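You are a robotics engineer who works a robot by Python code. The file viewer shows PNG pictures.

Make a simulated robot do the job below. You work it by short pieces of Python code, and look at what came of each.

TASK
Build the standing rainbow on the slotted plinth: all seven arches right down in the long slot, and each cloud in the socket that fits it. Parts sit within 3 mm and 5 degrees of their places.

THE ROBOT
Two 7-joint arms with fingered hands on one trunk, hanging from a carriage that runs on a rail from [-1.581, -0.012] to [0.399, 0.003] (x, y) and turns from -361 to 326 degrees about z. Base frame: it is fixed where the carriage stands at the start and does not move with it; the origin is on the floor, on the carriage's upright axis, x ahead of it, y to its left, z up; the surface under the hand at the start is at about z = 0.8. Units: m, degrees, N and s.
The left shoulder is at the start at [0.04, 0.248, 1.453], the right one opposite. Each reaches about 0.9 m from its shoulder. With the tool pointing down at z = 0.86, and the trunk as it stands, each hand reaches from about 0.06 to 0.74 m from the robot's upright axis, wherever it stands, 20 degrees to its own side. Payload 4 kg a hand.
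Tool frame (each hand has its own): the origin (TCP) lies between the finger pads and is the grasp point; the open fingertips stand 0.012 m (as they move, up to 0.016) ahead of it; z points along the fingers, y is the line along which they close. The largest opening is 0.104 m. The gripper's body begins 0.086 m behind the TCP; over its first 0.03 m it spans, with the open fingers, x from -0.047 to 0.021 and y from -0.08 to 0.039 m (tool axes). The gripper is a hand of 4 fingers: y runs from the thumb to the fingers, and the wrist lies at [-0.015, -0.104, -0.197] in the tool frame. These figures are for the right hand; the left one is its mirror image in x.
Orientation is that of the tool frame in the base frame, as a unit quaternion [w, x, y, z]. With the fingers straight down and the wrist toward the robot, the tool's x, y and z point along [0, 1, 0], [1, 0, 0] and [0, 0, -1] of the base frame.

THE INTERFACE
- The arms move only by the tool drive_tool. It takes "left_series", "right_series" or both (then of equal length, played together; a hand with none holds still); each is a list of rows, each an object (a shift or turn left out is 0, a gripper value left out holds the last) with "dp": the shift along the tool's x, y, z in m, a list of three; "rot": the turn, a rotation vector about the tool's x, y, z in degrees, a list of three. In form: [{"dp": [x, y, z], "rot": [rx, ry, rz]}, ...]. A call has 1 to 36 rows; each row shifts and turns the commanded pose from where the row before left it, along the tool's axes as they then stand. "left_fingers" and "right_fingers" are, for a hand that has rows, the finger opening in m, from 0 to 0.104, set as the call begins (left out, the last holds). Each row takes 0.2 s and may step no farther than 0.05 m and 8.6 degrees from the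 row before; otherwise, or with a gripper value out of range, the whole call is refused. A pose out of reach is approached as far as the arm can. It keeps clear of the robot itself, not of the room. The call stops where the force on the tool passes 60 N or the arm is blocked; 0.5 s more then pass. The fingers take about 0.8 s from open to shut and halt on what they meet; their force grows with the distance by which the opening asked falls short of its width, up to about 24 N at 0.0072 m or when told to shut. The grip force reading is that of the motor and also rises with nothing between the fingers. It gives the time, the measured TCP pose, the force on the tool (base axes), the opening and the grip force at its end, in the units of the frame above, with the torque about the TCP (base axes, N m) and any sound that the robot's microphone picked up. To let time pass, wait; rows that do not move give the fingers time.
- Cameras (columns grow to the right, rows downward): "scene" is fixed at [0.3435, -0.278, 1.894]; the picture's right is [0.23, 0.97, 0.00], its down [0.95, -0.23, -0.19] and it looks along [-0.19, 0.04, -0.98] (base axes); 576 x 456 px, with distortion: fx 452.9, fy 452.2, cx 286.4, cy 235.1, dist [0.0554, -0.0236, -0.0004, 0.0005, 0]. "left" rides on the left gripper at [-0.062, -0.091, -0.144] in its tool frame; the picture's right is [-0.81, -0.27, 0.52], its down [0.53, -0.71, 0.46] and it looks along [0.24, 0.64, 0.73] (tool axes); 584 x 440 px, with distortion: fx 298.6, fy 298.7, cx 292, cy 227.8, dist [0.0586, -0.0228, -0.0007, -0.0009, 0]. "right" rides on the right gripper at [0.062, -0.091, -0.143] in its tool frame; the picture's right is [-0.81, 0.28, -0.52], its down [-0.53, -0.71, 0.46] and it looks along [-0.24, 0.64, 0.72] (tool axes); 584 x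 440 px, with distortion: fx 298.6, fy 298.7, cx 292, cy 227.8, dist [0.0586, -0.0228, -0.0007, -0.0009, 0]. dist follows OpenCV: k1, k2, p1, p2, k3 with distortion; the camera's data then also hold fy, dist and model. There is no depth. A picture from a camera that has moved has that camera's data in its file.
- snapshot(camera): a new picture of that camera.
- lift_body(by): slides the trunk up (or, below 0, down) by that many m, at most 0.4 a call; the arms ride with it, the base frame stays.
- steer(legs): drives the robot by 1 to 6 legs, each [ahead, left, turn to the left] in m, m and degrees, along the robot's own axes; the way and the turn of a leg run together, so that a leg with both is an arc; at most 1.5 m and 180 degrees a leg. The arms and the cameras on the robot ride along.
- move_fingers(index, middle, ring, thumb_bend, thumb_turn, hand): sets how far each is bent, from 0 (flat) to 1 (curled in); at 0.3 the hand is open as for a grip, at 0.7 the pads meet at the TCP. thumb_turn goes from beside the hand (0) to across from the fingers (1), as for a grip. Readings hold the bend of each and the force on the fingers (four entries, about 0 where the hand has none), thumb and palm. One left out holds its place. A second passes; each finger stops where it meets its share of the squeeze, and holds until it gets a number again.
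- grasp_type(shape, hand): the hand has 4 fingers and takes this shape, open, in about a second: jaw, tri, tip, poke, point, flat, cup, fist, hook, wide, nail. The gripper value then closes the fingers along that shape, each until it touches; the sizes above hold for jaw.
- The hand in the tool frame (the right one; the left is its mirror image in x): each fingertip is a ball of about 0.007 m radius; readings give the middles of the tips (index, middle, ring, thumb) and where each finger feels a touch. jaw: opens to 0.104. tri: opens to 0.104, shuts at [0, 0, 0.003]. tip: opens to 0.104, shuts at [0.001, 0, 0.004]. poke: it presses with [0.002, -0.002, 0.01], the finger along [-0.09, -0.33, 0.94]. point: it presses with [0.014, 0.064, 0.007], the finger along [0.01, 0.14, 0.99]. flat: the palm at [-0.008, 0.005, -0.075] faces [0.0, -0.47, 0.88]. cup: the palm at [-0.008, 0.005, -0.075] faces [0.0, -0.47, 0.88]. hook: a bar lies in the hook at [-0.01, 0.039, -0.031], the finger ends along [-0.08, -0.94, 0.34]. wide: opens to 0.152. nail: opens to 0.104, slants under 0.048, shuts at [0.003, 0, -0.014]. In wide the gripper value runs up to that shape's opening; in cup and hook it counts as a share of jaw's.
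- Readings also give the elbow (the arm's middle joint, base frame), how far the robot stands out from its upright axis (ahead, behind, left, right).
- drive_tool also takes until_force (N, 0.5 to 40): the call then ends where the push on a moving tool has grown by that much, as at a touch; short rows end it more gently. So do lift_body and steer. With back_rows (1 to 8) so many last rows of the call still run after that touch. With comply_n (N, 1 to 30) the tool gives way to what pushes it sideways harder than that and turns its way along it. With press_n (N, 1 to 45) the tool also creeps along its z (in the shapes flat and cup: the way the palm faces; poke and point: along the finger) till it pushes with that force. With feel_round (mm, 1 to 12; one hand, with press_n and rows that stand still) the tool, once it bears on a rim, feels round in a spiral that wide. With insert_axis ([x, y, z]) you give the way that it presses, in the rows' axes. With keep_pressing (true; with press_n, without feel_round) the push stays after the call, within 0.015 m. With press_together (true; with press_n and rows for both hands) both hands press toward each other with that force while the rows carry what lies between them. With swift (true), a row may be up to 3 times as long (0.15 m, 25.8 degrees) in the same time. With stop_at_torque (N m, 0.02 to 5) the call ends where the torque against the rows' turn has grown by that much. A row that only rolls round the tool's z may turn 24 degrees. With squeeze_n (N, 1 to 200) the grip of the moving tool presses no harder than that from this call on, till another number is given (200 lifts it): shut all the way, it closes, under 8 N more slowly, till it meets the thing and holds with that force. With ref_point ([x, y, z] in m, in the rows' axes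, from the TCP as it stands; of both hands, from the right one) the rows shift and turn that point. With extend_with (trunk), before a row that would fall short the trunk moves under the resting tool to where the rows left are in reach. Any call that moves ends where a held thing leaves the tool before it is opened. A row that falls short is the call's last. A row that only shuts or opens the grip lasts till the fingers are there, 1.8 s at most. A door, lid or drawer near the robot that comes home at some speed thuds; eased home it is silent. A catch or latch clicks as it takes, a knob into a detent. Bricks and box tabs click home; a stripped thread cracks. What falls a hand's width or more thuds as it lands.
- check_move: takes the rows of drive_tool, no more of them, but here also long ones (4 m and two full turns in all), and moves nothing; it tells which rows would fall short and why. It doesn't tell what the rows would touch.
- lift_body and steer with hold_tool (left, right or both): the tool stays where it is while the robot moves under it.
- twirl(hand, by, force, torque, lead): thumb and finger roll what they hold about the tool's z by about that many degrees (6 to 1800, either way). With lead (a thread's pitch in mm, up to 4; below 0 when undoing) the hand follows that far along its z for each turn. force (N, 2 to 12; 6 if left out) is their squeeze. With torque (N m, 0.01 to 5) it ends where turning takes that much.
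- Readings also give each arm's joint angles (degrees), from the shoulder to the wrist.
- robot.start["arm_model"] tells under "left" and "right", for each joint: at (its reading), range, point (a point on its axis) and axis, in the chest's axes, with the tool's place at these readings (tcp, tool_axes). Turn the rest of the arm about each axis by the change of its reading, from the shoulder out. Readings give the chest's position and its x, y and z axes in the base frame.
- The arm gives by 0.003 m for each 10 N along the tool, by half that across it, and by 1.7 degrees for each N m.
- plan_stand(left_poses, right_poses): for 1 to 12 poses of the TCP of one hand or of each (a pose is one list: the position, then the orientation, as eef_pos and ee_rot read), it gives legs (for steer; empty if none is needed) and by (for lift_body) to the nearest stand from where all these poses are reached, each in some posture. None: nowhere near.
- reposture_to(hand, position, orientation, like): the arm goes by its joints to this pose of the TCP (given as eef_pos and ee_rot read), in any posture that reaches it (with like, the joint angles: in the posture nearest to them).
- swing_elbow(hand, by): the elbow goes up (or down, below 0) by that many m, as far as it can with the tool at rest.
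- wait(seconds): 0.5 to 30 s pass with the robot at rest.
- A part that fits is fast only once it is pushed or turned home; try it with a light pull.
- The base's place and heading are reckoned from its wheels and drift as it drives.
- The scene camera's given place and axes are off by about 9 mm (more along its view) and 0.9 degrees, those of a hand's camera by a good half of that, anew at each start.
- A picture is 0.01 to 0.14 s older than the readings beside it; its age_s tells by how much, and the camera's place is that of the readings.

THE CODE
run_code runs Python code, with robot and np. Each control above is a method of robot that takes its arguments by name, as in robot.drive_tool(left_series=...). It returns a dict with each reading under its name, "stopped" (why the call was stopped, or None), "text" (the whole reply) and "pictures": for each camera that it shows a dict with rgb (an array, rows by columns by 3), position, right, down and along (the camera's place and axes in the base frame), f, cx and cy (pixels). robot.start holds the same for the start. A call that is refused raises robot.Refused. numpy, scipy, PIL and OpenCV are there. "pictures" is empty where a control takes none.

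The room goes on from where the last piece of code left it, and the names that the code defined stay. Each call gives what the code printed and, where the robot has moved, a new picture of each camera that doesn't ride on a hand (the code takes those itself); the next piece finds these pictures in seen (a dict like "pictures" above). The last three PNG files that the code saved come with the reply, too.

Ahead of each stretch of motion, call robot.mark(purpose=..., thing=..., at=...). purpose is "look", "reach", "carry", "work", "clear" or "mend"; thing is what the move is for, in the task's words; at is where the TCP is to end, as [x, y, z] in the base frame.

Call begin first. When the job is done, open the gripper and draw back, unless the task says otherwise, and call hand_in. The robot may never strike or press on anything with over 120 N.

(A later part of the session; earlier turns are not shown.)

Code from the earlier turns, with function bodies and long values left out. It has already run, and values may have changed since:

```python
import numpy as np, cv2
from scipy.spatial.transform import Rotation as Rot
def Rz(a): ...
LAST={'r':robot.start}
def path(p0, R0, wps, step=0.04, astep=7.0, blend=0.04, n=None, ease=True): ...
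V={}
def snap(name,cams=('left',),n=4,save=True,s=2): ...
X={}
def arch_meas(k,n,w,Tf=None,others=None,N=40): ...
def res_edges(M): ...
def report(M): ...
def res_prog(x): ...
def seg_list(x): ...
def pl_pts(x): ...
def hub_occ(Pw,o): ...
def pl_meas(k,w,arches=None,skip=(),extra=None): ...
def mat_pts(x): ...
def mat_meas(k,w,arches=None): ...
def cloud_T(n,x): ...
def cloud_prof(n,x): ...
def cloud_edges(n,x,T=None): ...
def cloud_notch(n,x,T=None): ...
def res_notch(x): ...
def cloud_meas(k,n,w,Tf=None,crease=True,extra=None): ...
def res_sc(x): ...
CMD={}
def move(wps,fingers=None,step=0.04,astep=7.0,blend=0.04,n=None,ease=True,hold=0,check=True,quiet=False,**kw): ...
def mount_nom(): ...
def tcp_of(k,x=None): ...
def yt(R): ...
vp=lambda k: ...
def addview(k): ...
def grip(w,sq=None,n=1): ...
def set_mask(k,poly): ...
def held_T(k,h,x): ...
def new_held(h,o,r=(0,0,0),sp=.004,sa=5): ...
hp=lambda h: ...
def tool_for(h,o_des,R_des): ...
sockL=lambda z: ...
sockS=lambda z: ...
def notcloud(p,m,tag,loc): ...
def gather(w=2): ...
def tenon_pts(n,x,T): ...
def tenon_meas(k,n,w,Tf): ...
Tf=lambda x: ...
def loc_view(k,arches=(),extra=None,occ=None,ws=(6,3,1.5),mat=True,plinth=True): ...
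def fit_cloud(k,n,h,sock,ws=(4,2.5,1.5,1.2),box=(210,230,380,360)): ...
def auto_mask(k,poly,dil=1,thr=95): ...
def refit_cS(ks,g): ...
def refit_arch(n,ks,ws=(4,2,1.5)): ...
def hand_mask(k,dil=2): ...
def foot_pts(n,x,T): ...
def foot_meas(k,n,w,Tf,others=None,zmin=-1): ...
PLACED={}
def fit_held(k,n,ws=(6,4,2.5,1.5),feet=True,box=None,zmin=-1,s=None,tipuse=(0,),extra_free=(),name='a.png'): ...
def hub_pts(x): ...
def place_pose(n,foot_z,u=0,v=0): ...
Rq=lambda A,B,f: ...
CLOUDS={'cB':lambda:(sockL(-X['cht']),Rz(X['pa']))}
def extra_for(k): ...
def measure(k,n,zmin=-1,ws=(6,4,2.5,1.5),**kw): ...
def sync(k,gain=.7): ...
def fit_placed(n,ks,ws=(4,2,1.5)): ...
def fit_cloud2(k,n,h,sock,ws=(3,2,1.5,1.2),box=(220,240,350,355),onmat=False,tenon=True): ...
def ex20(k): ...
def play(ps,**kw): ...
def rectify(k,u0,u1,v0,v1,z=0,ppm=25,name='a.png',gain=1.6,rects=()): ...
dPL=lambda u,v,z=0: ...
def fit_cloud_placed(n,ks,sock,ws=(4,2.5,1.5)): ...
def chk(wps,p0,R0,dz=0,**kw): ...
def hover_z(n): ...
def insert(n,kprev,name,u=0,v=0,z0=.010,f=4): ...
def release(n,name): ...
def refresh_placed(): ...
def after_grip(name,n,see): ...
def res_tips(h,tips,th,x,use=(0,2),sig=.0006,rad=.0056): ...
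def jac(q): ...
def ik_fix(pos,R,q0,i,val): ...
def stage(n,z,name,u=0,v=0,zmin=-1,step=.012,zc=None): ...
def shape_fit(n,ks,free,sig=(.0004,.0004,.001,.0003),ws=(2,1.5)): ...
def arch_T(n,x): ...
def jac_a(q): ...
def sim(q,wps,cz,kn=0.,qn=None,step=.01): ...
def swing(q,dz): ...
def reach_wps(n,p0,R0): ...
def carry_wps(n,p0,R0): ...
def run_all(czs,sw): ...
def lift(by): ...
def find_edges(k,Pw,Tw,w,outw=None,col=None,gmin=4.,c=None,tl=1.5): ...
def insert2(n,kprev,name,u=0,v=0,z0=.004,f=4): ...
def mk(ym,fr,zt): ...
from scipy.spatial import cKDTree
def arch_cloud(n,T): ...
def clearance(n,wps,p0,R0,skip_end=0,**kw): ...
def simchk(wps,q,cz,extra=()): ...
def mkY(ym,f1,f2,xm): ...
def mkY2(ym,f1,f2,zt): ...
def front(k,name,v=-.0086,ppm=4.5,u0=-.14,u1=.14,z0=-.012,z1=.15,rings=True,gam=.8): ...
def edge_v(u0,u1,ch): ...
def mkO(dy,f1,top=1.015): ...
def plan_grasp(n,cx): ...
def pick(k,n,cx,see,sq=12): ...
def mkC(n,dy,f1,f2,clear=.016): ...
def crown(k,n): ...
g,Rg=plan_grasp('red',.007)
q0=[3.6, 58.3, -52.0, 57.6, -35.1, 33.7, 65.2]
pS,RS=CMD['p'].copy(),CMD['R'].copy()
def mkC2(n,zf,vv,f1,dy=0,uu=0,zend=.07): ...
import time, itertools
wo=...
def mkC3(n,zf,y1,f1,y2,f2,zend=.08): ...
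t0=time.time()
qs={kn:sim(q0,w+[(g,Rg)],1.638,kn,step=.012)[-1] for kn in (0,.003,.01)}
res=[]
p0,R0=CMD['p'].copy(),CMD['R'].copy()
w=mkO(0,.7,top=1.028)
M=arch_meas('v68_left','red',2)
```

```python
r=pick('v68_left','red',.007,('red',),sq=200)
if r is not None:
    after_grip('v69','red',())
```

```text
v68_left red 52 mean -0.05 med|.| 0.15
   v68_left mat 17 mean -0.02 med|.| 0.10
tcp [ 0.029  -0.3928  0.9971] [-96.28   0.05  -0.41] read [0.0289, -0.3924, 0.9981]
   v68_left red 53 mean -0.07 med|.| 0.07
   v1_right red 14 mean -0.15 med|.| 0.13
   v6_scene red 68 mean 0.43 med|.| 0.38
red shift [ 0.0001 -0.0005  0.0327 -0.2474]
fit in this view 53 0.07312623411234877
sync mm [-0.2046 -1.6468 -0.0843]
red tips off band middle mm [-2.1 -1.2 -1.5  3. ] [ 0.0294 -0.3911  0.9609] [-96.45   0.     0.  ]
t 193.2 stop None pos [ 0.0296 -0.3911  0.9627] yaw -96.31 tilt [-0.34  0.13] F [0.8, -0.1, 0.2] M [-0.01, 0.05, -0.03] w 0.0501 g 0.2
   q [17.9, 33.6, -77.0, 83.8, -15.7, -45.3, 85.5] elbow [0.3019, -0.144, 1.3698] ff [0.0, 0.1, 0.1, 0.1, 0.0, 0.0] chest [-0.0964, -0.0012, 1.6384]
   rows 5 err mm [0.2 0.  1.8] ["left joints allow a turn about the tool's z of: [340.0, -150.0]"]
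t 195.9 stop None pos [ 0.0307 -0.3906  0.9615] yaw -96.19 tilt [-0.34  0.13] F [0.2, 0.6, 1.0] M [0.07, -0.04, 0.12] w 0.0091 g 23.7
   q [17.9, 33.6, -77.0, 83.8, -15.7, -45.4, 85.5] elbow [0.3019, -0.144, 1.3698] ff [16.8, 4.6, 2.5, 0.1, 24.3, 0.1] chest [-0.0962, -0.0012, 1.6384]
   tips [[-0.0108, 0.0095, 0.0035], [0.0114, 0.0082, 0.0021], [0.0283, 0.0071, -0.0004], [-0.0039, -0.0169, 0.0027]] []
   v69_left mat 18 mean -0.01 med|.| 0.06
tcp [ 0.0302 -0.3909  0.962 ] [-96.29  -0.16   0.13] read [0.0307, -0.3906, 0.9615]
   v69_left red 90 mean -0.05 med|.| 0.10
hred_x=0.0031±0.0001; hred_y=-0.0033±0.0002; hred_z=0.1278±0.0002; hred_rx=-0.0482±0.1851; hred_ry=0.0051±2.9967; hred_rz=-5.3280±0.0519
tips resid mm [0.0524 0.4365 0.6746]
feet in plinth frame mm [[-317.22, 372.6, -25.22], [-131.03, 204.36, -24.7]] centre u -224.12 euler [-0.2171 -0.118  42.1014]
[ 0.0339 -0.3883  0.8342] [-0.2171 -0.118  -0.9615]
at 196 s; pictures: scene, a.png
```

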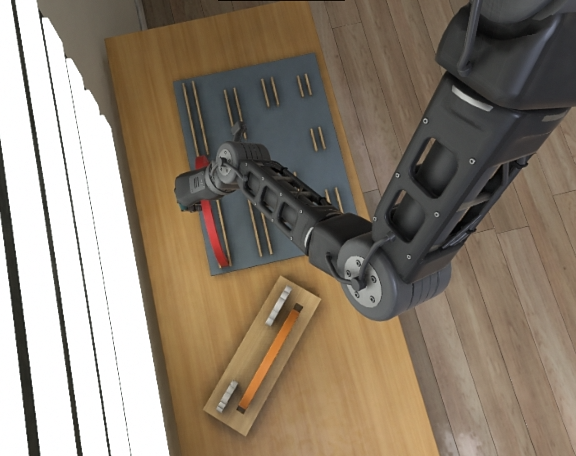

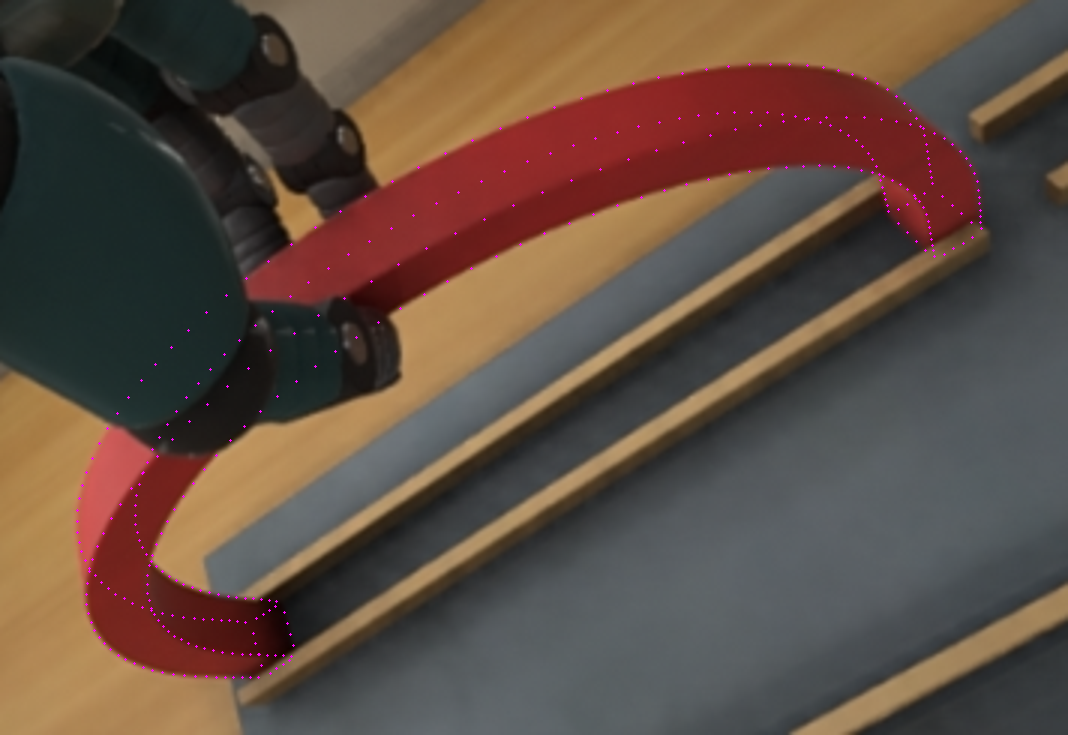

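```python
sync('v69_left',.6)
p0,R0=CMD['p'].copy(),CMD['R'].copy()
q0=LAST['r']['left_joint angles']
for c in [(.115,-.33,.3,-.33,.6),(.12,-.33,.3,-.33,.7),(.125,-.34,.3,-.335,.75),(.125,-.33,.3,-.33,.6),(.135,-.33,.3,-.33,.6)]:
    wc=mkC3('red',*c,zend=.09)
    print(c,chk(wc,p0,R0,step=.036,blend=.03),clearance('red',wc,p0,R0,blend=.03))
    simchk(wc,q0,1.638)
```

```text
sync mm [0.7908 0.2681 0.6321]
(0.115, -0.33, 0.3, -0.33, 0.6) every row is in reach ({'blueP': (53, 56), 'tealP': (39, 57), 'greenP': (26, 59), 'yellowP': (15, 61), 'orangeP': (6, 64), 'cB': (47, 80), 'cS': (59, 80)}, 81)
   0 [ -4.  81. -50.  85. -25.  25.  70.] maxJ2 86 J1 -6..19 maxJ4 118 J5 -25..-9 J7 70..85
   0.003 [  9.  82. -65.  85. -18.  25.  66.] maxJ2 87 J1 8..18 maxJ4 118 J5 -18..-8 J7 66..84
   0.01 [ 28.  83. -86.  85. -10.  24.  60.] maxJ2 87 J1 -2..31 maxJ4 118 J5 -15..4 J7 56..84
(0.12, -0.33, 0.3, -0.33, 0.7) every row is in reach ({'tealP': (48, 58), 'greenP': (35, 60), 'yellowP': (24, 62), 'orangeP': (13, 65), 'cB': (47, 81), 'cS': (59, 81)}, 82)
   0 [  42.   83. -102.   85.   -4.   24.   56.] maxJ2 88 J1 18..45 maxJ4 119 J5 -15..-2 J7 56..85
   0.003 [  51.   82. -113.   85.   -0.   24.   53.] maxJ2 87 J1 13..57 maxJ4 119 J5 -15..7 J7 53..84
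   0.01 [  62.   81. -125.   85.    6.   24.   49.] maxJ2 87 J1 2..75 maxJ4 119 J5 -15..21 J7 39..84
(0.125, -0.34, 0.3, -0.335, 0.75) every row is in reach ({'tealP': (58, 59), 'greenP': (45, 61), 'yellowP': (33, 63), 'orangeP': (21, 66), 'cB': (47, 82), 'cS': (59, 82)}, 83)
   0 [  81.   77. -149.   85.   21.   25.   37.] maxJ2 86 J1 18..101 maxJ4 119 J5 -15..23 J7 37..85
   0.003 [  83.   77. -152.   85.   25.   25.   35.] maxJ2 86 J1 15..106 maxJ4 119 J5 -15..32 J7 29..84
   0.01 [  85.   75. -156.   85.   28.   26.   33.] maxJ2 86 J1 4..109 maxJ4 119 J5 -15..47 J7 14..84
(0.125, -0.33, 0.3, -0.33, 0.6) every row is in reach ({'tealP': (47, 57), 'greenP': (34, 58), 'yellowP': (21, 60), 'orangeP': (11, 63), 'cB': (47, 82), 'cS': (59, 82)}, 83)
   0 [  8.  82. -64.  85. -18.  25.  66.] maxJ2 88 J1 7..19 maxJ4 120 J5 -18..-8 J7 66..85
   0.003 [ 20.  83. -78.  85. -13.  24.  62.] maxJ2 89 J1 11..22 maxJ4 120 J5 -15..-7 J7 62..84
   0.01 [ 35.  83. -95.  85.  -7.  24.  58.] maxJ2 89 J1 -2..43 maxJ4 120 J5 -15..6 J7 55..84
(0.135, -0.33, 0.3, -0.33, 0.6) every row is in reach ({'tealP': (56, 58), 'greenP': (42, 59), 'yellowP': (29, 61), 'orangeP': (17, 62), 'cB': (47, 85), 'cS': (59, 85)}, 86)
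   0 [ 34.  83. -94.  85.  -7.  24.  58.] maxJ2 90 J1 18..37 maxJ4 122 J5 -16..-4 J7 58..85
   0.003 [ 31.  83. -90.  85.  -9.  24.  59.] maxJ2 90 J1 12..35 maxJ4 122 J5 -16..0 J7 59..84
   0.01 [ 25.  83. -83.  85. -11.  24.  61.] maxJ2 90 J1 -2..31 maxJ4 122 J5 -16..8 J7 54..84
at 196 s; pictures: scene
```

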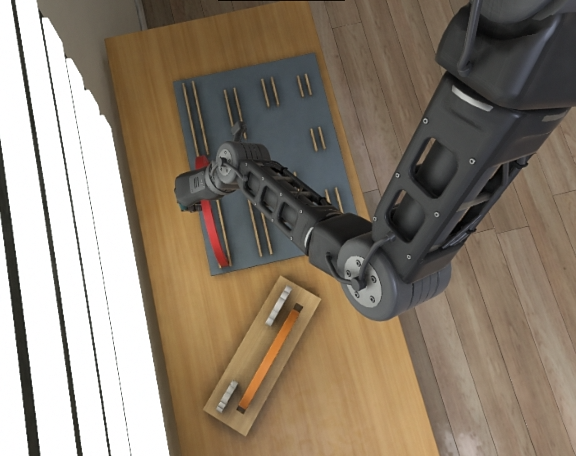

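```python
X['hred_rz']=-7.6
def mkC4(n,z2,zf,y1,f1,x2,y2,f2,zend=.09):
    pt,Rt=place_pose(n,zend); ph=place_pose(n,zf)[0]; h2=place_pose(n,z2)[0][2]
    return [(p0+[0,0,.06],R0),(np.array([.13,y1,h2-.03]),Rq(R0,Rt,f1)),(np.array([x2,y2,h2]),Rq(R0,Rt,f2)),(ph,Rt),(pt,Rt)]
for c in [(.15,.125,-.34,.25,.29,-.33,.6),(.15,.125,-.34,.25,.30,-.33,.65),(.155,.12,-.34,.25,.31,-.33,.68),(.15,.13,-.34,.2,.29,-.332,.62),(.15,.125,-.34,.2,.30,-.335,.65)]:
    wc=mkC4('red',*c)
    print(c,chk(wc,p0,R0,step=.036,blend=.03),clearance('red',wc,p0,R0,blend=.03))
    simchk(wc,q0,1.638)
```

```text
(0.15, 0.125, -0.34, 0.25, 0.29, -0.33, 0.6) left hand would fall short: row 14, 15, 16 (row 14: joint 1 at its end (1 is at the shoulder); short by 0.013 m and 2.0 degrees; another posture of the arm reaches the last pose; with extend_with the robot looks for a place from which the rows are in reach) ({'greenP': (52, 55), 'yellowP': (38, 84), 'orangeP': (23, 84), 'cB': (47, 84), 'cS': (59, 84)}, 85)
   0 [-96. 104.  26.  84.  23.  27.  35.] maxJ2 104 J1 -96..22 maxJ4 121 J5 -14..23 J7 35..85
   0.003 [-96. 104.  26.  84.  24.  27.  35.] maxJ2 104 J1 -96..18 maxJ4 121 J5 -15..24 J7 35..84
   0.01 [-94. 105.  24.  84.  26.  27.  33.] maxJ2 105 J1 -94..17 maxJ4 121 J5 -15..26 J7 33..84
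(0.15, 0.125, -0.34, 0.25, 0.3, -0.33, 0.65) every row is in reach ({'greenP': (52, 55), 'yellowP': (38, 83), 'orangeP': (23, 83), 'cB': (47, 83), 'cS': (59, 83)}, 84)
   0 [ -93.  106.   22.   84.  208.  -27. -148.] maxJ2 106 J1 -93..24 maxJ4 121 J5 -15..208 J7 -148..85
   0.003 [-204.  106.  158.   84.  134.  -31.  -98.] maxJ2 106 J1 -230..18 maxJ4 121 J5 -15..171 J7 -110..84
   0.01 [-91. 108.  18.  84.  32.  28.  29.] maxJ2 108 J1 -91..17 maxJ4 121 J5 -15..32 J7 29..84
(0.155, 0.12, -0.34, 0.25, 0.31, -0.33, 0.68) every row is in reach ({'greenP': (54, 84), 'yellowP': (38, 84), 'orangeP': (23, 84), 'cB': (47, 84), 'cS': (59, 84)}, 85)
   0 [-108.  101.   42.   84.  190.  -25. -136.] maxJ2 101 J1 -108..24 maxJ4 121 J5 -14..190 J7 -136..85
   0.003 [-94. 105.  24.  84.  26.  27.  34.] maxJ2 105 J1 -94..18 maxJ4 122 J5 -15..67 J7 -4..84
   0.01 [-89. 110.  14.  84.  38.  29.  26.] maxJ2 110 J1 -89..17 maxJ4 122 J5 -15..45 J7 19..84
(0.15, 0.13, -0.34, 0.2, 0.29, -0.332, 0.62) every row is in reach ({'greenP': (53, 55), 'yellowP': (38, 84), 'orangeP': (23, 84), 'cB': (47, 84), 'cS': (59, 84)}, 85)
   0 [  -0.   81.  -53.   84.  155.  -27. -111.] maxJ2 91 J1 -25..24 maxJ4 121 J5 -15..161 J7 -111..85
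   0.003 [ -18.   77.  -32.   84.  142.  -29. -103.] maxJ2 92 J1 -45..18 maxJ4 121 J5 -15..162 J7 -107..84
   0.01 [ -21.   76.  -27.   84.  139.  -30. -100.] maxJ2 92 J1 -40..17 maxJ4 121 J5 -15..163 J7 -107..84
(0.15, 0.125, -0.34, 0.2, 0.3, -0.335, 0.65) every row is in reach ({'greenP': (53, 54), 'yellowP': (38, 83), 'orangeP': (23, 83), 'cB': (47, 83), 'cS': (59, 83)}, 84)
   0 [  28.   82.  -86.   84.  168.  -26. -120.] maxJ2 90 J1 18..30 maxJ4 121 J5 -15..168 J7 -120..85
   0.003 [  19.   82.  -76.   84.  164.  -26. -117.] maxJ2 90 J1 14..22 maxJ4 121 J5 -15..164 J7 -117..84
   0.01 [   5.   81.  -60.   84.  158.  -27. -113.] maxJ2 90 J1 2..17 maxJ4 121 J5 -15..161 J7 -113..84
at 196 s; pictures: scene
```

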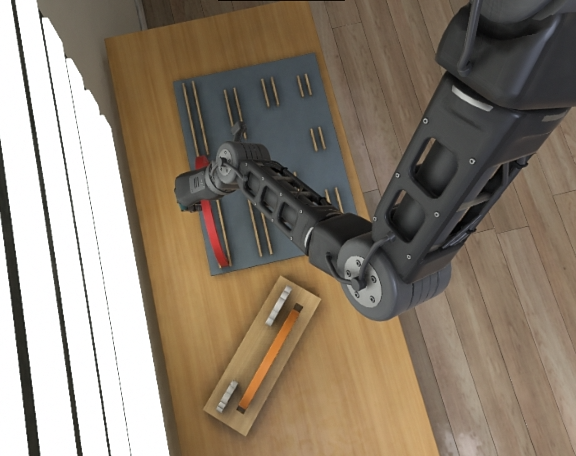

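```python
def mkC5(n,zf,y1,f1,x2,y2,f2,vv,uu,zend=.085):
    pt,Rt=place_pose(n,zend); ph=place_pose(n,zf)[0]; pv=place_pose(n,zf,uu,vv)[0]
    return [(p0+[0,0,.06],R0),(np.array([.12,y1,ph[2]-.03]),Rq(R0,Rt,f1)),(np.array([x2,y2,ph[2]-.005]),Rq(R0,Rt,f2)),(pv,Rq(R0,Rt,.93)),(ph,Rt),(pt,Rt)]
rng=np.random.default_rng(0); res=[]; t0=time.time()
while time.time()-t0<40:
    c=(rng.uniform(.095,.115),rng.uniform(-.38,-.33),rng.uniform(0,.3),rng.uniform(.24,.29),rng.uniform(-.36,-.32),rng.uniform(.3,.65),rng.uniform(.03,.05),rng.uniform(-.03,-.005))
    wc=mkC5('red',*c); L=[];E=[]
    for kn in (0,.01):
        Q=sim(q0,wc,1.638,kn,step=.015); L.append(np.abs(np.diff(Q,axis=0)).sum()); E.append(Q[-1].round(0))
    res.append((max(L),c,E))
for a in sorted(res,key=lambda a:a[0])[:8]:
    wc=mkC5('red',*a[1]); print(round(a[0]),np.round(a[1],3),a[2]); print('    ',chk(wc,p0,R0,step=.036,blend=.03)[:40],clearance('red',wc,p0,R0,blend=.03))
```

```text
351 [ 0.097 -0.333  0.205  0.281 -0.324  0.504  0.031 -0.012] [array([ -6.,  79., -46.,  83., -29.,  28.,  72.]), array([ 21.,  81., -79.,  83., -15.,  26.,  62.])]
     every row is in reach ({'purpleP': (39, 51), 'blueP': (26, 52), 'tealP': (12, 54), 'greenP': (4, 56), 'yellowP': (3, 58), 'orangeP': (3, 57), 'cB': (43, 82), 'cS': (54, 82)}, 83)
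360 [ 0.098 -0.336  0.152  0.288 -0.324  0.632  0.034 -0.009] [array([  5.,  80., -59.,  83., -23.,  27.,  67.]), array([ 30.,  82., -89.,  83., -11.,  26.,  59.])]
     every row is in reach ({'purpleP': (44, 51), 'blueP': (32, 54), 'tealP': (20, 55), 'greenP': (12, 56), 'yellowP': (11, 59), 'orangeP': (10, 62), 'cB': (43, 77), 'cS': (54, 77)}, 78)
365 [ 0.096 -0.368  0.164  0.284 -0.334  0.513  0.031 -0.018] [array([  6.,  81., -62.,  83., -22.,  27.,  67.]), array([ 31.,  82., -89.,  83., -10.,  26.,  59.])]
     every row is in reach ({'purpleP': (44, 51), 'blueP': (30, 53), 'tealP': (18, 54), 'greenP': (10, 55), 'yellowP': (8, 59), 'orangeP': (7, 64), 'cB': (43, 80), 'cS': (54, 80)}, 81)
366 [ 0.095 -0.356  0.055  0.289 -0.324  0.636  0.042 -0.017] [array([  7.,  81., -62.,  83., -21.,  27.,  66.]), array([ 31.,  82., -90.,  83., -10.,  26.,  58.])]
     every row is in reach ({'purpleP': (43, 52), 'blueP': (30, 54), 'tealP': (18, 55), 'greenP': (11, 56), 'yellowP': (11, 56), 'orangeP': (11, 56), 'cB': (43, 78), 'cS': (54, 78)}, 79)
368 [ 0.095 -0.344  0.203  0.273 -0.333  0.505  0.032 -0.013] [array([ 10.,  81., -66.,  83., -20.,  26.,  65.]), array([ 34.,  82., -93.,  83.,  -9.,  26.,  58.])]
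     every row is in reach ({'purpleP': (43, 50), 'blueP': (30, 52), 'tealP': (19, 53), 'greenP': (14, 54), 'yellowP': (12, 59), 'orangeP': (10, 65), 'cB': (43, 79), 'cS': (54, 79)}, 80)
375 [ 0.098 -0.365  0.204  0.275 -0.333  0.569  0.032 -0.027] [array([ 16.,  81., -72.,  83., -17.,  26.,  63.]), array([ 37.,  81., -97.,  83.,  -7.,  26.,  57.])]
     every row is in reach ({'purpleP': (50, 52), 'blueP': (37, 53), 'tealP': (26, 53), 'greenP': (18, 56), 'yellowP': (14, 63), 'orangeP': (10, 67), 'cB': (43, 78), 'cS': (54, 78)}, 79)
381 [ 0.106 -0.339  0.16   0.281 -0.32   0.423  0.033 -0.02 ] [array([-15.,  77., -35.,  83., -36.,  29.,  76.]), array([ 15.,  81., -71.,  83., -18.,  26.,  64.])]
     every row is in reach ({'purpleP': (44, 50), 'blueP': (29, 51), 'tealP': (14, 52), 'greenP': (1, 55), 'yellowP': (1, 58), 'orangeP': (1, 59), 'cB': (43, 88), 'cS': (54, 88)}, 89)
386 [ 0.097 -0.338  0.236  0.252 -0.325  0.32   0.037 -0.026] [array([  2.,  80., -57.,  83., -24.,  27.,  68.]), array([ 28.,  82., -86.,  83., -12.,  26.,  60.])]
     every row is in reach ({'purpleP': (38, 50), 'blueP': (23, 50), 'tealP': (10, 51), 'greenP': (7, 53), 'yellowP': (7, 55), 'orangeP': (6, 52), 'cB': (43, 87), 'cS': (54, 87)}, 88)
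at 196 s; pictures: scene
```

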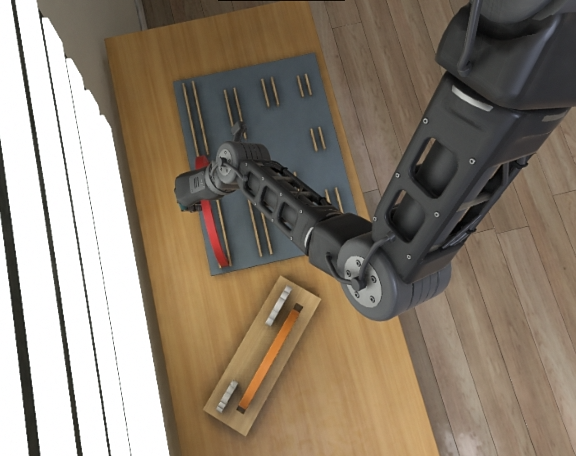

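```python
h='hred'; Rl=Rot.from_rotvec(np.radians([X[h+'_rx'],X[h+'_ry'],X[h+'_rz']])).as_matrix()@np.diag([1,-1,-1.]); o=np.array([X[h+'_x'],X[h+'_y'],X[h+'_z']])
locc=arch_cloud('red',(o,Rl)); print(locc.shape); locc=locc[::3]
tree=cKDTree(np.vstack([arch_cloud(m,T) for m,T in PLACED.items()]+[cloud_edges(c,X,f())[0] for c,f in CLOUDS.items()]))
def clr(wc):
    ps=path(p0,R0,wc,step=.008,astep=1.5,ease=False,blend=.03)
    P=np.vstack([locc@R.T+p for p,R in ps if p[0]>.18])
    return tree.query(P,distance_upper_bound=.03)[0].min()
def mkC5(n,zf,y1,f1,x2,y2,f2,vv,uu,dz2,f3,zend=.088):
    pt,Rt=place_pose(n,zend); ph=place_pose(n,zf)[0]; pv=place_pose(n,zf,uu,vv)[0]
    return [(p0+[0,0,.06],R0),(np.array([.12,y1,ph[2]-.03]),Rq(R0,Rt,f1)),(np.array([x2,y2,ph[2]+dz2]),Rq(R0,Rt,f2)),(pv+[0,0,.004],Rq(R0,Rt,f3)),(ph,Rt),(pt,Rt)]
res=[]; t0=time.time(); nt=0
while time.time()-t0<70:
    c=(rng.uniform(.098,.135),rng.uniform(-.39,-.33),rng.uniform(0,.3),rng.uniform(.23,.30),rng.uniform(-.38,-.32),rng.uniform(.2,.7),rng.uniform(.02,.06),rng.uniform(-.025,.005),rng.uniform(-.02,.01),rng.uniform(.75,1))
    wc=mkC5('red',*c); nt+=1; d=clr(wc)
    if d<.019: continue
    L=[];E=[]
    for kn in (0,.01):
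        Q=sim(q0,wc,1.638,kn,step=.015); L.append(np.abs(np.diff(Q,axis=0)).sum()); E.append(Q[-1].round(0))
    res.append((max(L),c,E,d))
print(nt,len(res))
for a in sorted(res,key=lambda a:a[0])[:8]:
    wc=mkC5('red',*a[1]); print(round(a[0]),np.round(a[1],3),a[2],round(a[3]*1e3)); print('    ',chk(wc,p0,R0,step=.036,blend=.03)[:40])
```

```text
(400, 3)
514 268
435 [ 0.1   -0.389  0.192  0.29  -0.354  0.519  0.048  0.    -0.017  0.884] [array([ 38.,  82., -97.,  84.,  -8.,  25.,  57.]), array([  55.,   81., -117.,   84.,   -0.,   25.,   52.])] 19
     every row is in reach
447 [ 0.1   -0.379  0.181  0.266 -0.352  0.635  0.052 -0.011 -0.013  0.757] [array([  48.,   82., -110.,   84.,   -3.,   25.,   54.]), array([  62.,   80., -126.,   84.,    4.,   25.,   49.])] 21
     every row is in reach
451 [ 0.1   -0.387  0.026  0.242 -0.335  0.533  0.052 -0.002 -0.018  0.812] [array([  41.,   82., -102.,   84.,   -6.,   25.,   56.]), array([  58.,   81., -120.,   84.,    1.,   25.,   50.])] 23
     every row is in reach
456 [ 0.099 -0.385  0.211  0.231 -0.341  0.636  0.056 -0.022 -0.013  0.793] [array([  52.,   81., -114.,   84.,   -1.,   25.,   53.]), array([  66.,   80., -130.,   84.,    6.,   25.,   47.])] 20
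     every row is in reach
457 [ 0.098 -0.352  0.177  0.253 -0.351  0.643  0.032 -0.011 -0.016  0.934] [array([  46.,   82., -107.,   84.,   -4.,   25.,   55.]), array([  61.,   81., -124.,   84.,    3.,   25.,   49.])] 19
     every row is in reach
457 [ 0.099 -0.371  0.244  0.247 -0.367  0.376  0.037 -0.001 -0.015  0.863] [array([  45.,   82., -105.,   84.,   -5.,   25.,   55.]), array([  61.,   81., -125.,   84.,    4.,   25.,   49.])] 19
     every row is in reach
464 [ 0.102 -0.381  0.171  0.252 -0.33   0.504  0.054  0.004 -0.017  0.831] [array([ 39.,  82., -98.,  84.,  -8.,  25.,  57.]), array([  56.,   81., -118.,   84.,    1.,   25.,   51.])] 22
     every row is in reach
467 [ 0.101 -0.358  0.067  0.279 -0.352  0.626  0.049 -0.002 -0.011  0.789] [array([  47.,   82., -108.,   84.,   -4.,   25.,   54.]), array([  61.,   81., -125.,   84.,    4.,   25.,   49.])] 23
     every row is in reach
at 196 s; pictures: scene
```

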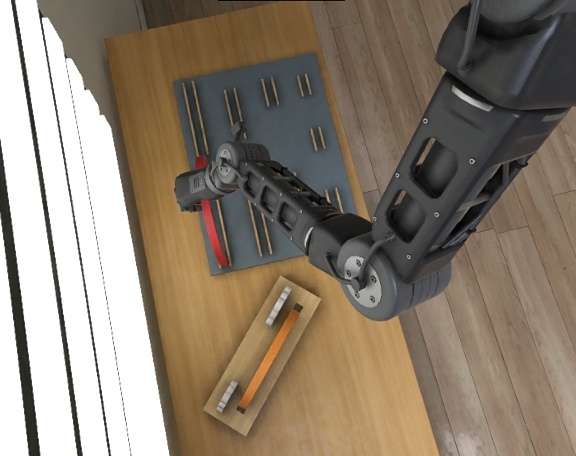

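```python
wc=mkC5('red',.10,-.38,.15,.26,-.355,.55,.045,-.003,-.013,.9)[:4]
print(round(clr(wc)*1e3),chk(wc,p0,R0,step=.034,blend=.03)); simchk(wc,q0,1.638,extra=[place_pose('red',.09),place_pose('red',0)])
if clr(wc)>.019:
    robot.mark(purpose='carry',thing='red arch',at=place_pose('red',-.012)[0].tolist())
    r=move(wc,step=.034,blend=.03,hold=1)
    snap('v70'); addview('v70_left'); measure('v70_left','red')
```

```text
28 every row is in reach
   0 [  37.   66. -106.   64.   14.   31.   39.] maxJ2 82 J1 18..56 maxJ4 108 J5 -15..14 J7 39..85
   0.003 [  40.   66. -111.   64.   18.   31.   37.] maxJ2 81 J1 17..63 maxJ4 108 J5 -15..18 J7 37..84
   0.01 [  42.   65. -115.   64.   21.   31.   35.] maxJ2 80 J1 7..75 maxJ4 108 J5 -15..27 J7 35..84
t 199.4 stop None pos [ 0.3566 -0.3625  1.0902] yaw -136.16 tilt [ 0.48 -0.33] F [0.2, -0.5, -1.2] M [-0.01, -0.01, 0.04] w 0.009 g 24.1
   q [60.6, 81.0, -118.3, 90.0, -9.3, 17.8, 66.4] elbow [0.465, -0.1158, 1.584] ff [15.3, 4.8, 3.0, 0.0, 23.0, 0.0] chest [-0.097, -0.0004, 1.6369]
   rows 15 err mm [-0.5 -1.2 -0.7] ["left joints allow a turn about the tool's z of: [260.0, -10.0]"]
   v70_left plinth 106 mean -0.02 med|.| 0.12
   v70_left mat 29 mean -0.04 med|.| 0.11
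tcp [ 0.3568 -0.3606  1.0897] [-136.2     0.41   -0.3 ] read [0.3566, -0.3625, 1.0902]
   v70_left red 102 mean -0.10 med|.| 0.12
   v70_left red feet 27 mean 0.06 med|.| 0.17
hred_x=0.0133±0.0001; hred_y=-0.0055±0.0001; hred_z=0.1278±0.0002; hred_rx=0.7282±0.1080; hred_ry=2.2768±0.3931; hred_rz=-8.5560±0.0411
tips resid mm [-0.2889  0.2638  0.1694]
feet in plinth frame mm [[-118.1, 53.17, 98.12], [131.56, 29.62, 107.25]] centre u 6.73 euler [ 1.0049 -2.0847  5.3884]
at 199 s; pictures: scene, v70_left.png, a.png
```

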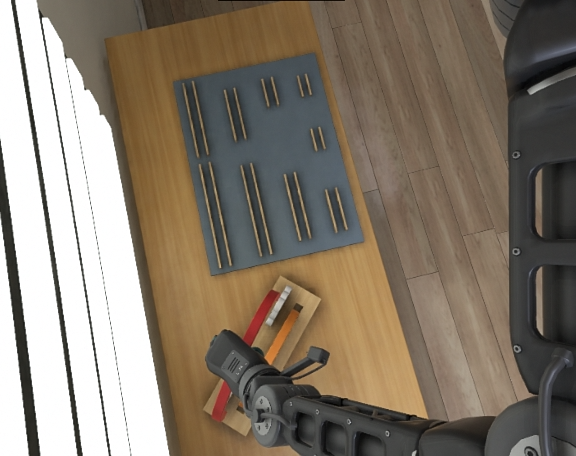

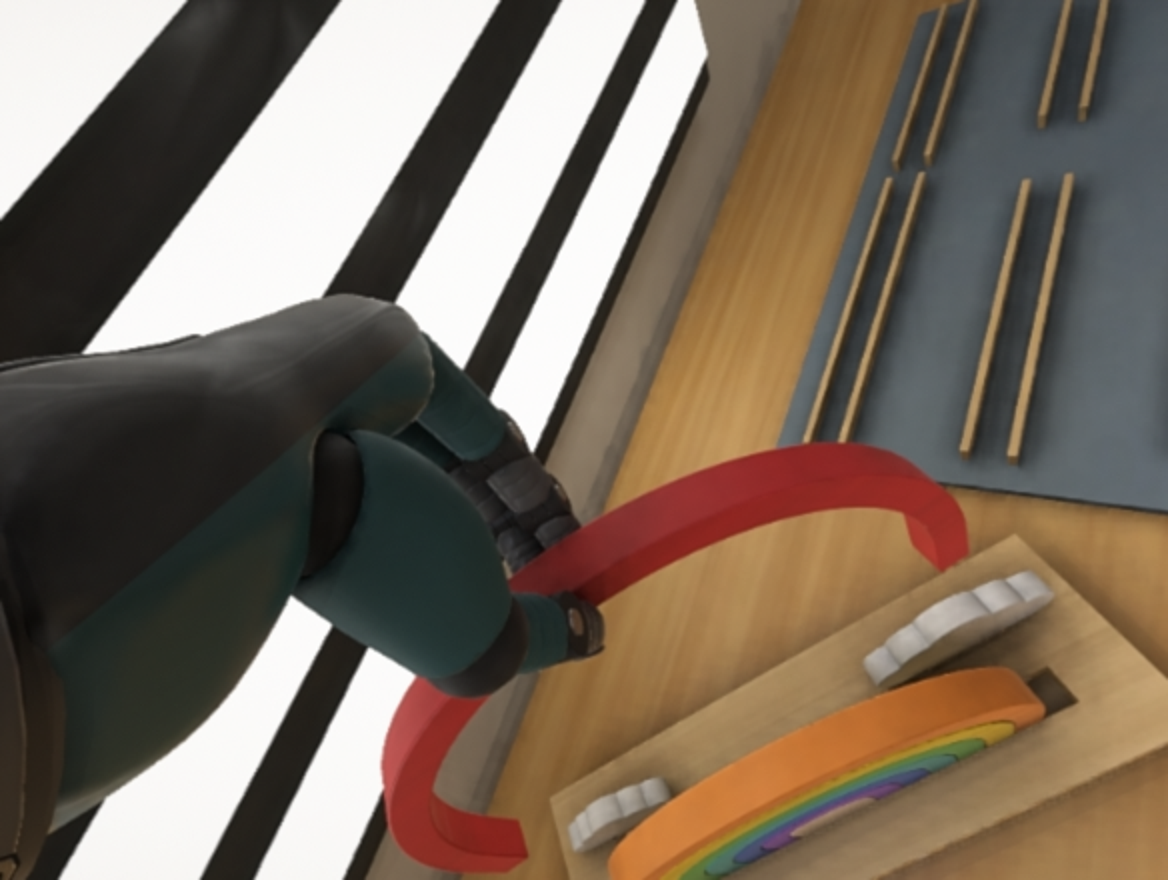

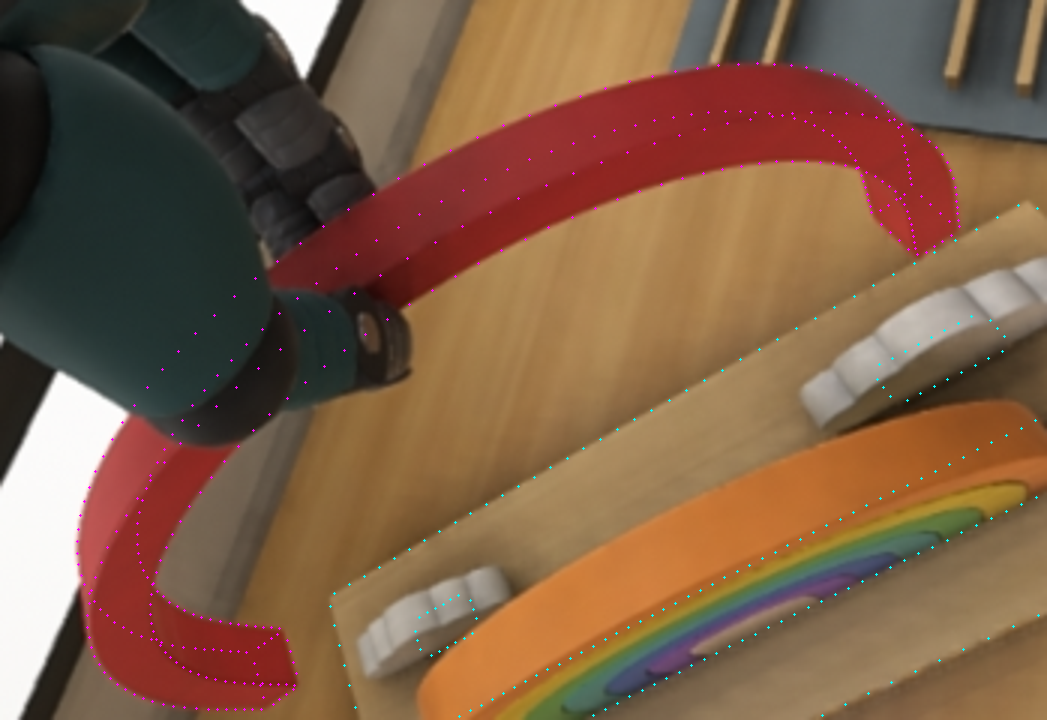

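```python
sync('v70_left',.7)
p0,R0=CMD['p'].copy(),CMD['R'].copy()
w=[place_pose('red',.098,0,.012),place_pose('red',.082),place_pose('red',.045)]
print(clearance('red',w,p0,R0,blend=.015),chk(w,p0,R0,step=.014,astep=1.5,blend=.015))
simchk(w,LAST['r']['left_joint angles'],1.637,extra=[place_pose('red',-.012)])
r=move(w,step=.014,astep=1.5,blend=.015,hold=1)
snap('v71',save=False); addview('v71_left'); measure('v71_left','red',ws=(4,3,2,1.5))
```

```text
sync mm [-0.2012  0.9823 -1.0963]
({'tealP': (51, 15), 'greenP': (36, 15), 'yellowP': (20, 15), 'orangeP': (6, 15), 'cB': (25, 15), 'cS': (26, 15)}, 16) every row is in reach
   0 [  38.   63. -110.   59.   16.   35.   39.] maxJ2 81 J1 38..59 maxJ4 88 J5 -8..16 J7 39..63
   0.003 [  36.   63. -107.   59.   13.   35.   41.] maxJ2 82 J1 36..59 maxJ4 88 J5 -8..13 J7 41..63
   0.01 [  32.   64. -100.   59.    8.   35.   43.] maxJ2 82 J1 32..58 maxJ4 88 J5 -8..8 J7 43..64
t 202.1 stop None pos [ 0.3879 -0.3285  1.0315] yaw -141.58 tilt [-0.89 -2.11] F [-0.2, 0.6, -0.4] M [0.01, 0.01, -0.03] w 0.0094 g 24.1
   q [45.9, 73.8, -112.4, 74.0, 7.2, 30.4, 45.8] elbow [0.4534, -0.1298, 1.5458] ff [12.6, 6.4, 2.3, 0.1, 21.6, 0.1] chest [-0.0971, -0.0004, 1.6368]
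   rows 11 err mm [ 1.2 -2.2 -1. ] ["left joints allow a turn about the tool's z of: [240.0, -30.0]"]
   v71_left plinth 104 mean -0.01 med|.| 0.15
   v71_left mat 42 mean 0.13 med|.| 0.15
tcp [ 0.387  -0.3271  1.0325] [-141.66   -0.79   -2.14] read [0.3879, -0.3285, 1.0315]
   v71_left red 100 mean -0.10 med|.| 0.17
   v71_left red feet 25 mean 0.06 med|.| 0.38
hred_x=0.0089±0.0001; hred_y=-0.0057±0.0001; hred_z=0.1282±0.0002; hred_rx=1.1671±0.0931; hred_ry=-0.6167±0.3951; hred_rz=-5.1332±0.0431
tips resid mm [1.3675 1.697  1.8512]
feet in plinth frame mm [[-129.8, -8.64, 50.96], [120.37, 6.63, 38.86]] centre u -4.71 euler [ 0.5938  2.7626 -3.4942]
at 202 s; pictures: scene, a.png
```

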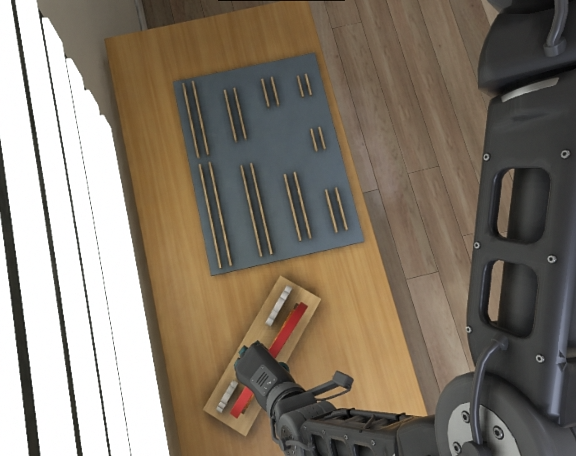

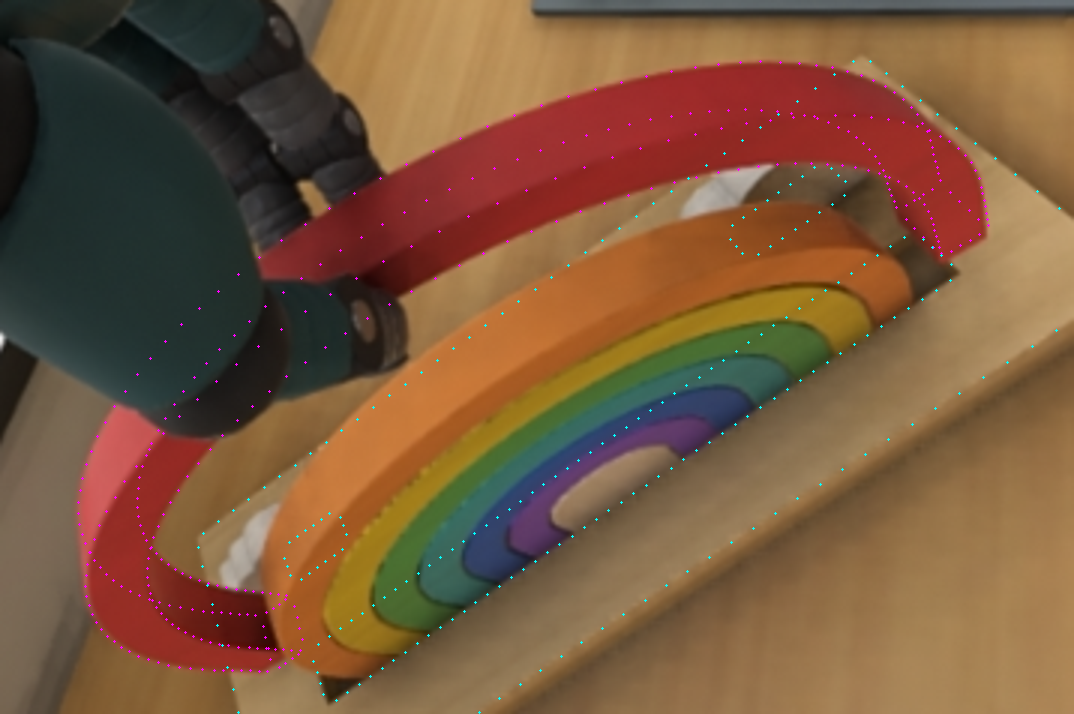

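```python
for nm in ('v72','v73'):
    snap(nm,save=False); addview(nm+'_left'); measure(nm+'_left','red',ws=(4,3,2,1.5))
```

```text
v72_left plinth 102 mean -0.00 med|.| 0.16
   v72_left mat 42 mean 0.12 med|.| 0.14
tcp [ 0.387  -0.3271  1.0327] [-141.66   -0.79   -2.13] read [0.3879, -0.3285, 1.0315]
   v72_left red 99 mean -0.09 med|.| 0.14
   v72_left red feet 28 mean -0.08 med|.| 0.07
hred_x=0.0088±0.0001; hred_y=-0.0058±0.0001; hred_z=0.1282±0.0002; hred_rx=1.3676±0.0769; hred_ry=1.4966±0.2619; hred_rz=-5.0723±0.0377
tips resid mm [1.3015 1.6248 1.7706]
feet in plinth frame mm [[-128.91, -8.96, 46.38], [121.52, 6.59, 43.59]] centre u -3.69 euler [ 0.7039  0.6383 -3.5549]
   v73_left plinth 102 mean -0.01 med|.| 0.16
   v73_left mat 42 mean 0.11 med|.| 0.13
tcp [ 0.387  -0.3271  1.0326] [-141.66   -0.79   -2.13] read [0.3879, -0.3285, 1.0315]
   v73_left red 99 mean -0.09 med|.| 0.14
   v73_left red feet 28 mean -0.07 med|.| 0.06
hred_x=0.0088±0.0001; hred_y=-0.0058±0.0001; hred_z=0.1282±0.0002; hred_rx=1.3668±0.0770; hred_ry=1.5023±0.2621; hred_rz=-5.0726±0.0376
tips resid mm [1.2983 1.6217 1.7676]
feet in plinth frame mm [[-128.91, -8.95, 46.36], [121.53, 6.61, 43.59]] centre u -3.69 euler [ 0.7026  0.6327 -3.5543]
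at 202 s; pictures: a.png
```

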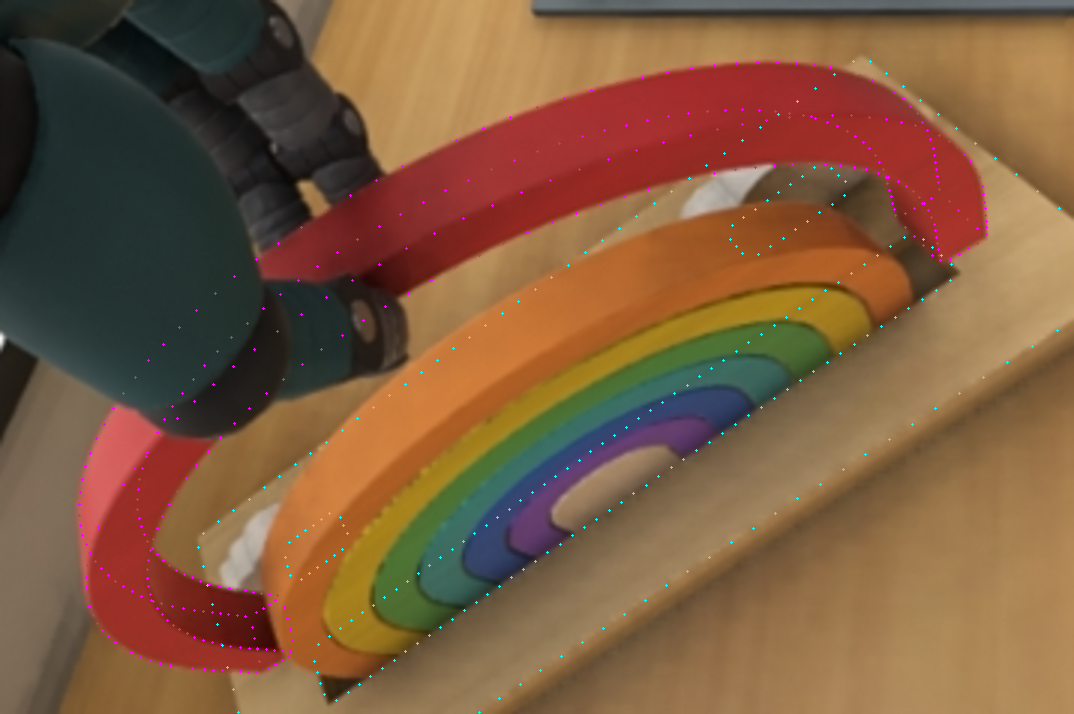

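```python
for k in ('v60_left','v61_left','v62_left','v63_left','v69_left','v70_left','v71_left','v73_left'):
    rd=V[k]['rd']; print(k,np.round(np.array(rd['left_fingertips'])*1e3,1).tolist(),rd['left_finger forces'],rd['left_bend'],rd['left_gripper_width'])
print(LAST['r']['text'])
```

```text
v60_left [[-6.5, 12.1, 4.5], [12.0, 10.2, 3.9], [29.1, 9.1, 0.5], [-0.7, -15.4, 3.4]] [12.8, 6.7, 4.0, 0.1, 23.7, 0.0] [0.67, 0.68, 0.69, 0.64, 1.0] 0.0096
v61_left [[-6.5, 12.1, 4.5], [12.0, 10.2, 3.9], [27.6, 6.7, -0.1], [-0.7, -15.4, 3.4]] [12.9, 6.5, 4.0, 0.0, 23.7, 0.0] [0.67, 0.68, 0.7, 0.64, 1.0] 0.009
v62_left [[-6.5, 12.1, 4.5], [12.3, 9.1, 4.5], [28.1, 6.7, -0.1], [0.6, -16.2, 3.1]] [13.2, 7.5, 4.3, 0.0, 24.8, 0.1] [0.67, 0.68, 0.7, 0.64, 1.0] 0.0091
v63_left [[-6.5, 12.1, 4.5], [12.3, 9.1, 4.5], [28.1, 6.7, -0.1], [0.6, -16.2, 3.1]] [12.6, 7.5, 4.2, 0.0, 24.6, 0.0] [0.67, 0.68, 0.7, 0.64, 1.0] 0.009
v69_left [[-10.8, 9.5, 3.5], [11.4, 8.2, 2.1], [28.3, 7.1, -0.4], [-3.9, -16.9, 2.7]] [16.8, 4.6, 2.5, 0.1, 24.3, 0.1] [0.67, 0.7, 0.7, 0.63, 1.0] 0.0091
v70_left [[-3.4, 10.0, 3.5], [10.0, 9.1, 3.4], [28.2, 6.2, 0.0], [0.5, -17.4, 3.5]] [15.3, 4.8, 3.0, 0.0, 23.0, 0.0] [0.67, 0.69, 0.7, 0.63, 1.0] 0.009
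v71_left [[-6.5, 10.8, 3.5], [10.0, 10.0, 2.6], [27.5, 8.8, -0.3], [-0.6, -14.6, 3.4]] [12.6, 6.4, 2.3, 0.1, 21.6, 0.1] [0.66, 0.69, 0.69, 0.63, 1.0] 0.0094
v73_left [[-6.5, 10.8, 3.5], [10.0, 10.0, 2.6], [27.5, 8.8, -0.3], [-0.6, -14.6, 3.4]] [12.6, 6.4, 2.3, 0.1, 21.6, 0.1] [0.66, 0.69, 0.69, 0.63, 1.0] 0.0094
time_s: 202.1
left_eef_pos: [0.3879, -0.3285, 1.0315]
left_ee_rot: [-0.001, 0.9, -0.435, -0.02]
left_force: [-0.2, 0.6, -0.4]
left_moment: [0.01, 0.01, -0.03]
left_gripper_width: 0.0094
left_grasp_force: 24.1
left_shape: jaw
left_bend: [0.66, 0.69, 0.69, 0.63, 1.0]
left_finger forces: [12.6, 6.4, 2.3, 0.1, 21.6, 0.1]
left_fingertips: [[-0.0065, 0.0108, 0.0035], [0.01, 0.01, 0.0026], [0.0275, 0.0088, -0.0003], [-0.0006, -0.0146, 0.0034]]
left_touch: [[-0.0086, 0.0075, 0.0043], [0.0105, 0.0055, 0.003], [0.0287, 0.0029, 0.0002], [0.0001, -0.0123, 0.0027]]
left_joint angles: [45.9, 73.8, -112.4, 74.0, 7.2, 30.4, 45.8]
left_elbow: [0.4534, -0.1298, 1.5458]
right_eef_pos: [-0.486, -0.2029, 1.1903]
right_ee_rot: [0.0, 1.0, -0.011, 0.001]
right_force: [0.0, -1.1, 0.4]
right_moment: [0.0, -0.01, 0.0]
right_gripper_width: 0.1036
right_grasp_force: 0.1
right_shape: jaw
right_bend: [0.3, 0.3, 0.3, 0.3, 0.97]
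right_finger forces: [0.0, 0.1, 0.0, 0.1, 0.0, 0.0]
right_fingertips: [[0.0054, 0.0578, 0.0028], [-0.0111, 0.0587, 0.0041], [-0.0277, 0.0586, -0.0005], [-0.0003, -0.0591, 0.0021]]
right_joint angles: [-55.8, -1.2, 32.3, 138.4, -138.3, 53.3, 152.5]
right_elbow: [-0.3496, 0.2201, 1.4315]
left joints allow a turn about the tool's z of: [240.0, -30.0]
trunk travel left (down, up): [-0.759, 0.004]
robot x, y, heading: [-0.0968, 0.0024, -91.2]
stands out: [0.375, 0.29, 0.641, 0.453]
chest position: [-0.0971, -0.0004, 1.6368]
chest axes: [[-0.0223, -0.9998, 0.0], [0.9998, -0.0223, -0.0001], [0.0001, 0.0, 1.0]]
at 202 s; pictures: none, as the robot has not moved
```

```python
sync('v73_left',.8)
pt,Rt=place_pose('red',.034,.0002,0)
r=move([(pt+[0,0,.009],Rt),(pt,Rt)],step=.005,astep=1.0,blend=.004,until_force=4,hold=2)
snap('v74',save=False); addview('v74_left'); measure('v74_left','red',ws=(6,4,3,2,1.5))
rd=V['v74_left']['rd']; print(np.round(np.array(rd['left_fingertips'])*1e3,1).tolist())
```

```text
sync mm [ 0.0359 -0.2607  0.4317]
t 204.3 stop None pos [ 0.3894 -0.3288  1.0233] yaw -138.28 tilt [-1.67 -1.76] F [0.5, 0.6, -0.5] M [0.01, 0.0, 0.01] w 0.0078 g 24.1
   q [41.8, 72.8, -109.4, 72.4, 13.3, 29.9, 42.0] elbow [0.4498, -0.129, 1.5375] ff [16.7, 5.1, 2.9, 0.0, 25.0, 0.0] chest [-0.0971, -0.0004, 1.6368]
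   rows 10 err mm [ 0.3 -0.4  1.6] ["left joints allow a turn about the tool's z of: [240.0, -20.0]"]
   v74_left plinth 99 mean -0.00 med|.| 0.11
   v74_left mat 38 mean 0.12 med|.| 0.12
tcp [ 0.3897 -0.3274  1.0231] [-138.26   -1.6    -1.68] read [0.3894, -0.3288, 1.0233]
   v74_left red 93 mean -0.09 med|.| 0.09
   v74_left red feet 16 mean -0.07 med|.| 0.14
hred_x=0.0112±0.0001; hred_y=-0.0079±0.0001; hred_z=0.1285±0.0002; hred_rx=2.1762±0.0892; hred_ry=1.8882±0.3626; hred_rz=-11.6989±0.0467
tips resid mm [-0.4568  0.5007  0.9219]
feet in plinth frame mm [[-122.66, 11.16, 34.71], [126.68, -17.1, 35.25]] centre u 2.01 euler [ 0.7469 -0.1233  6.4672]
[[-3.1, 11.0, 4.8], [11.2, 10.0, 4.4], [28.6, 7.4, 0.0], [-0.2, -16.2, 2.0]]
at 204 s; pictures: scene, a.png
```

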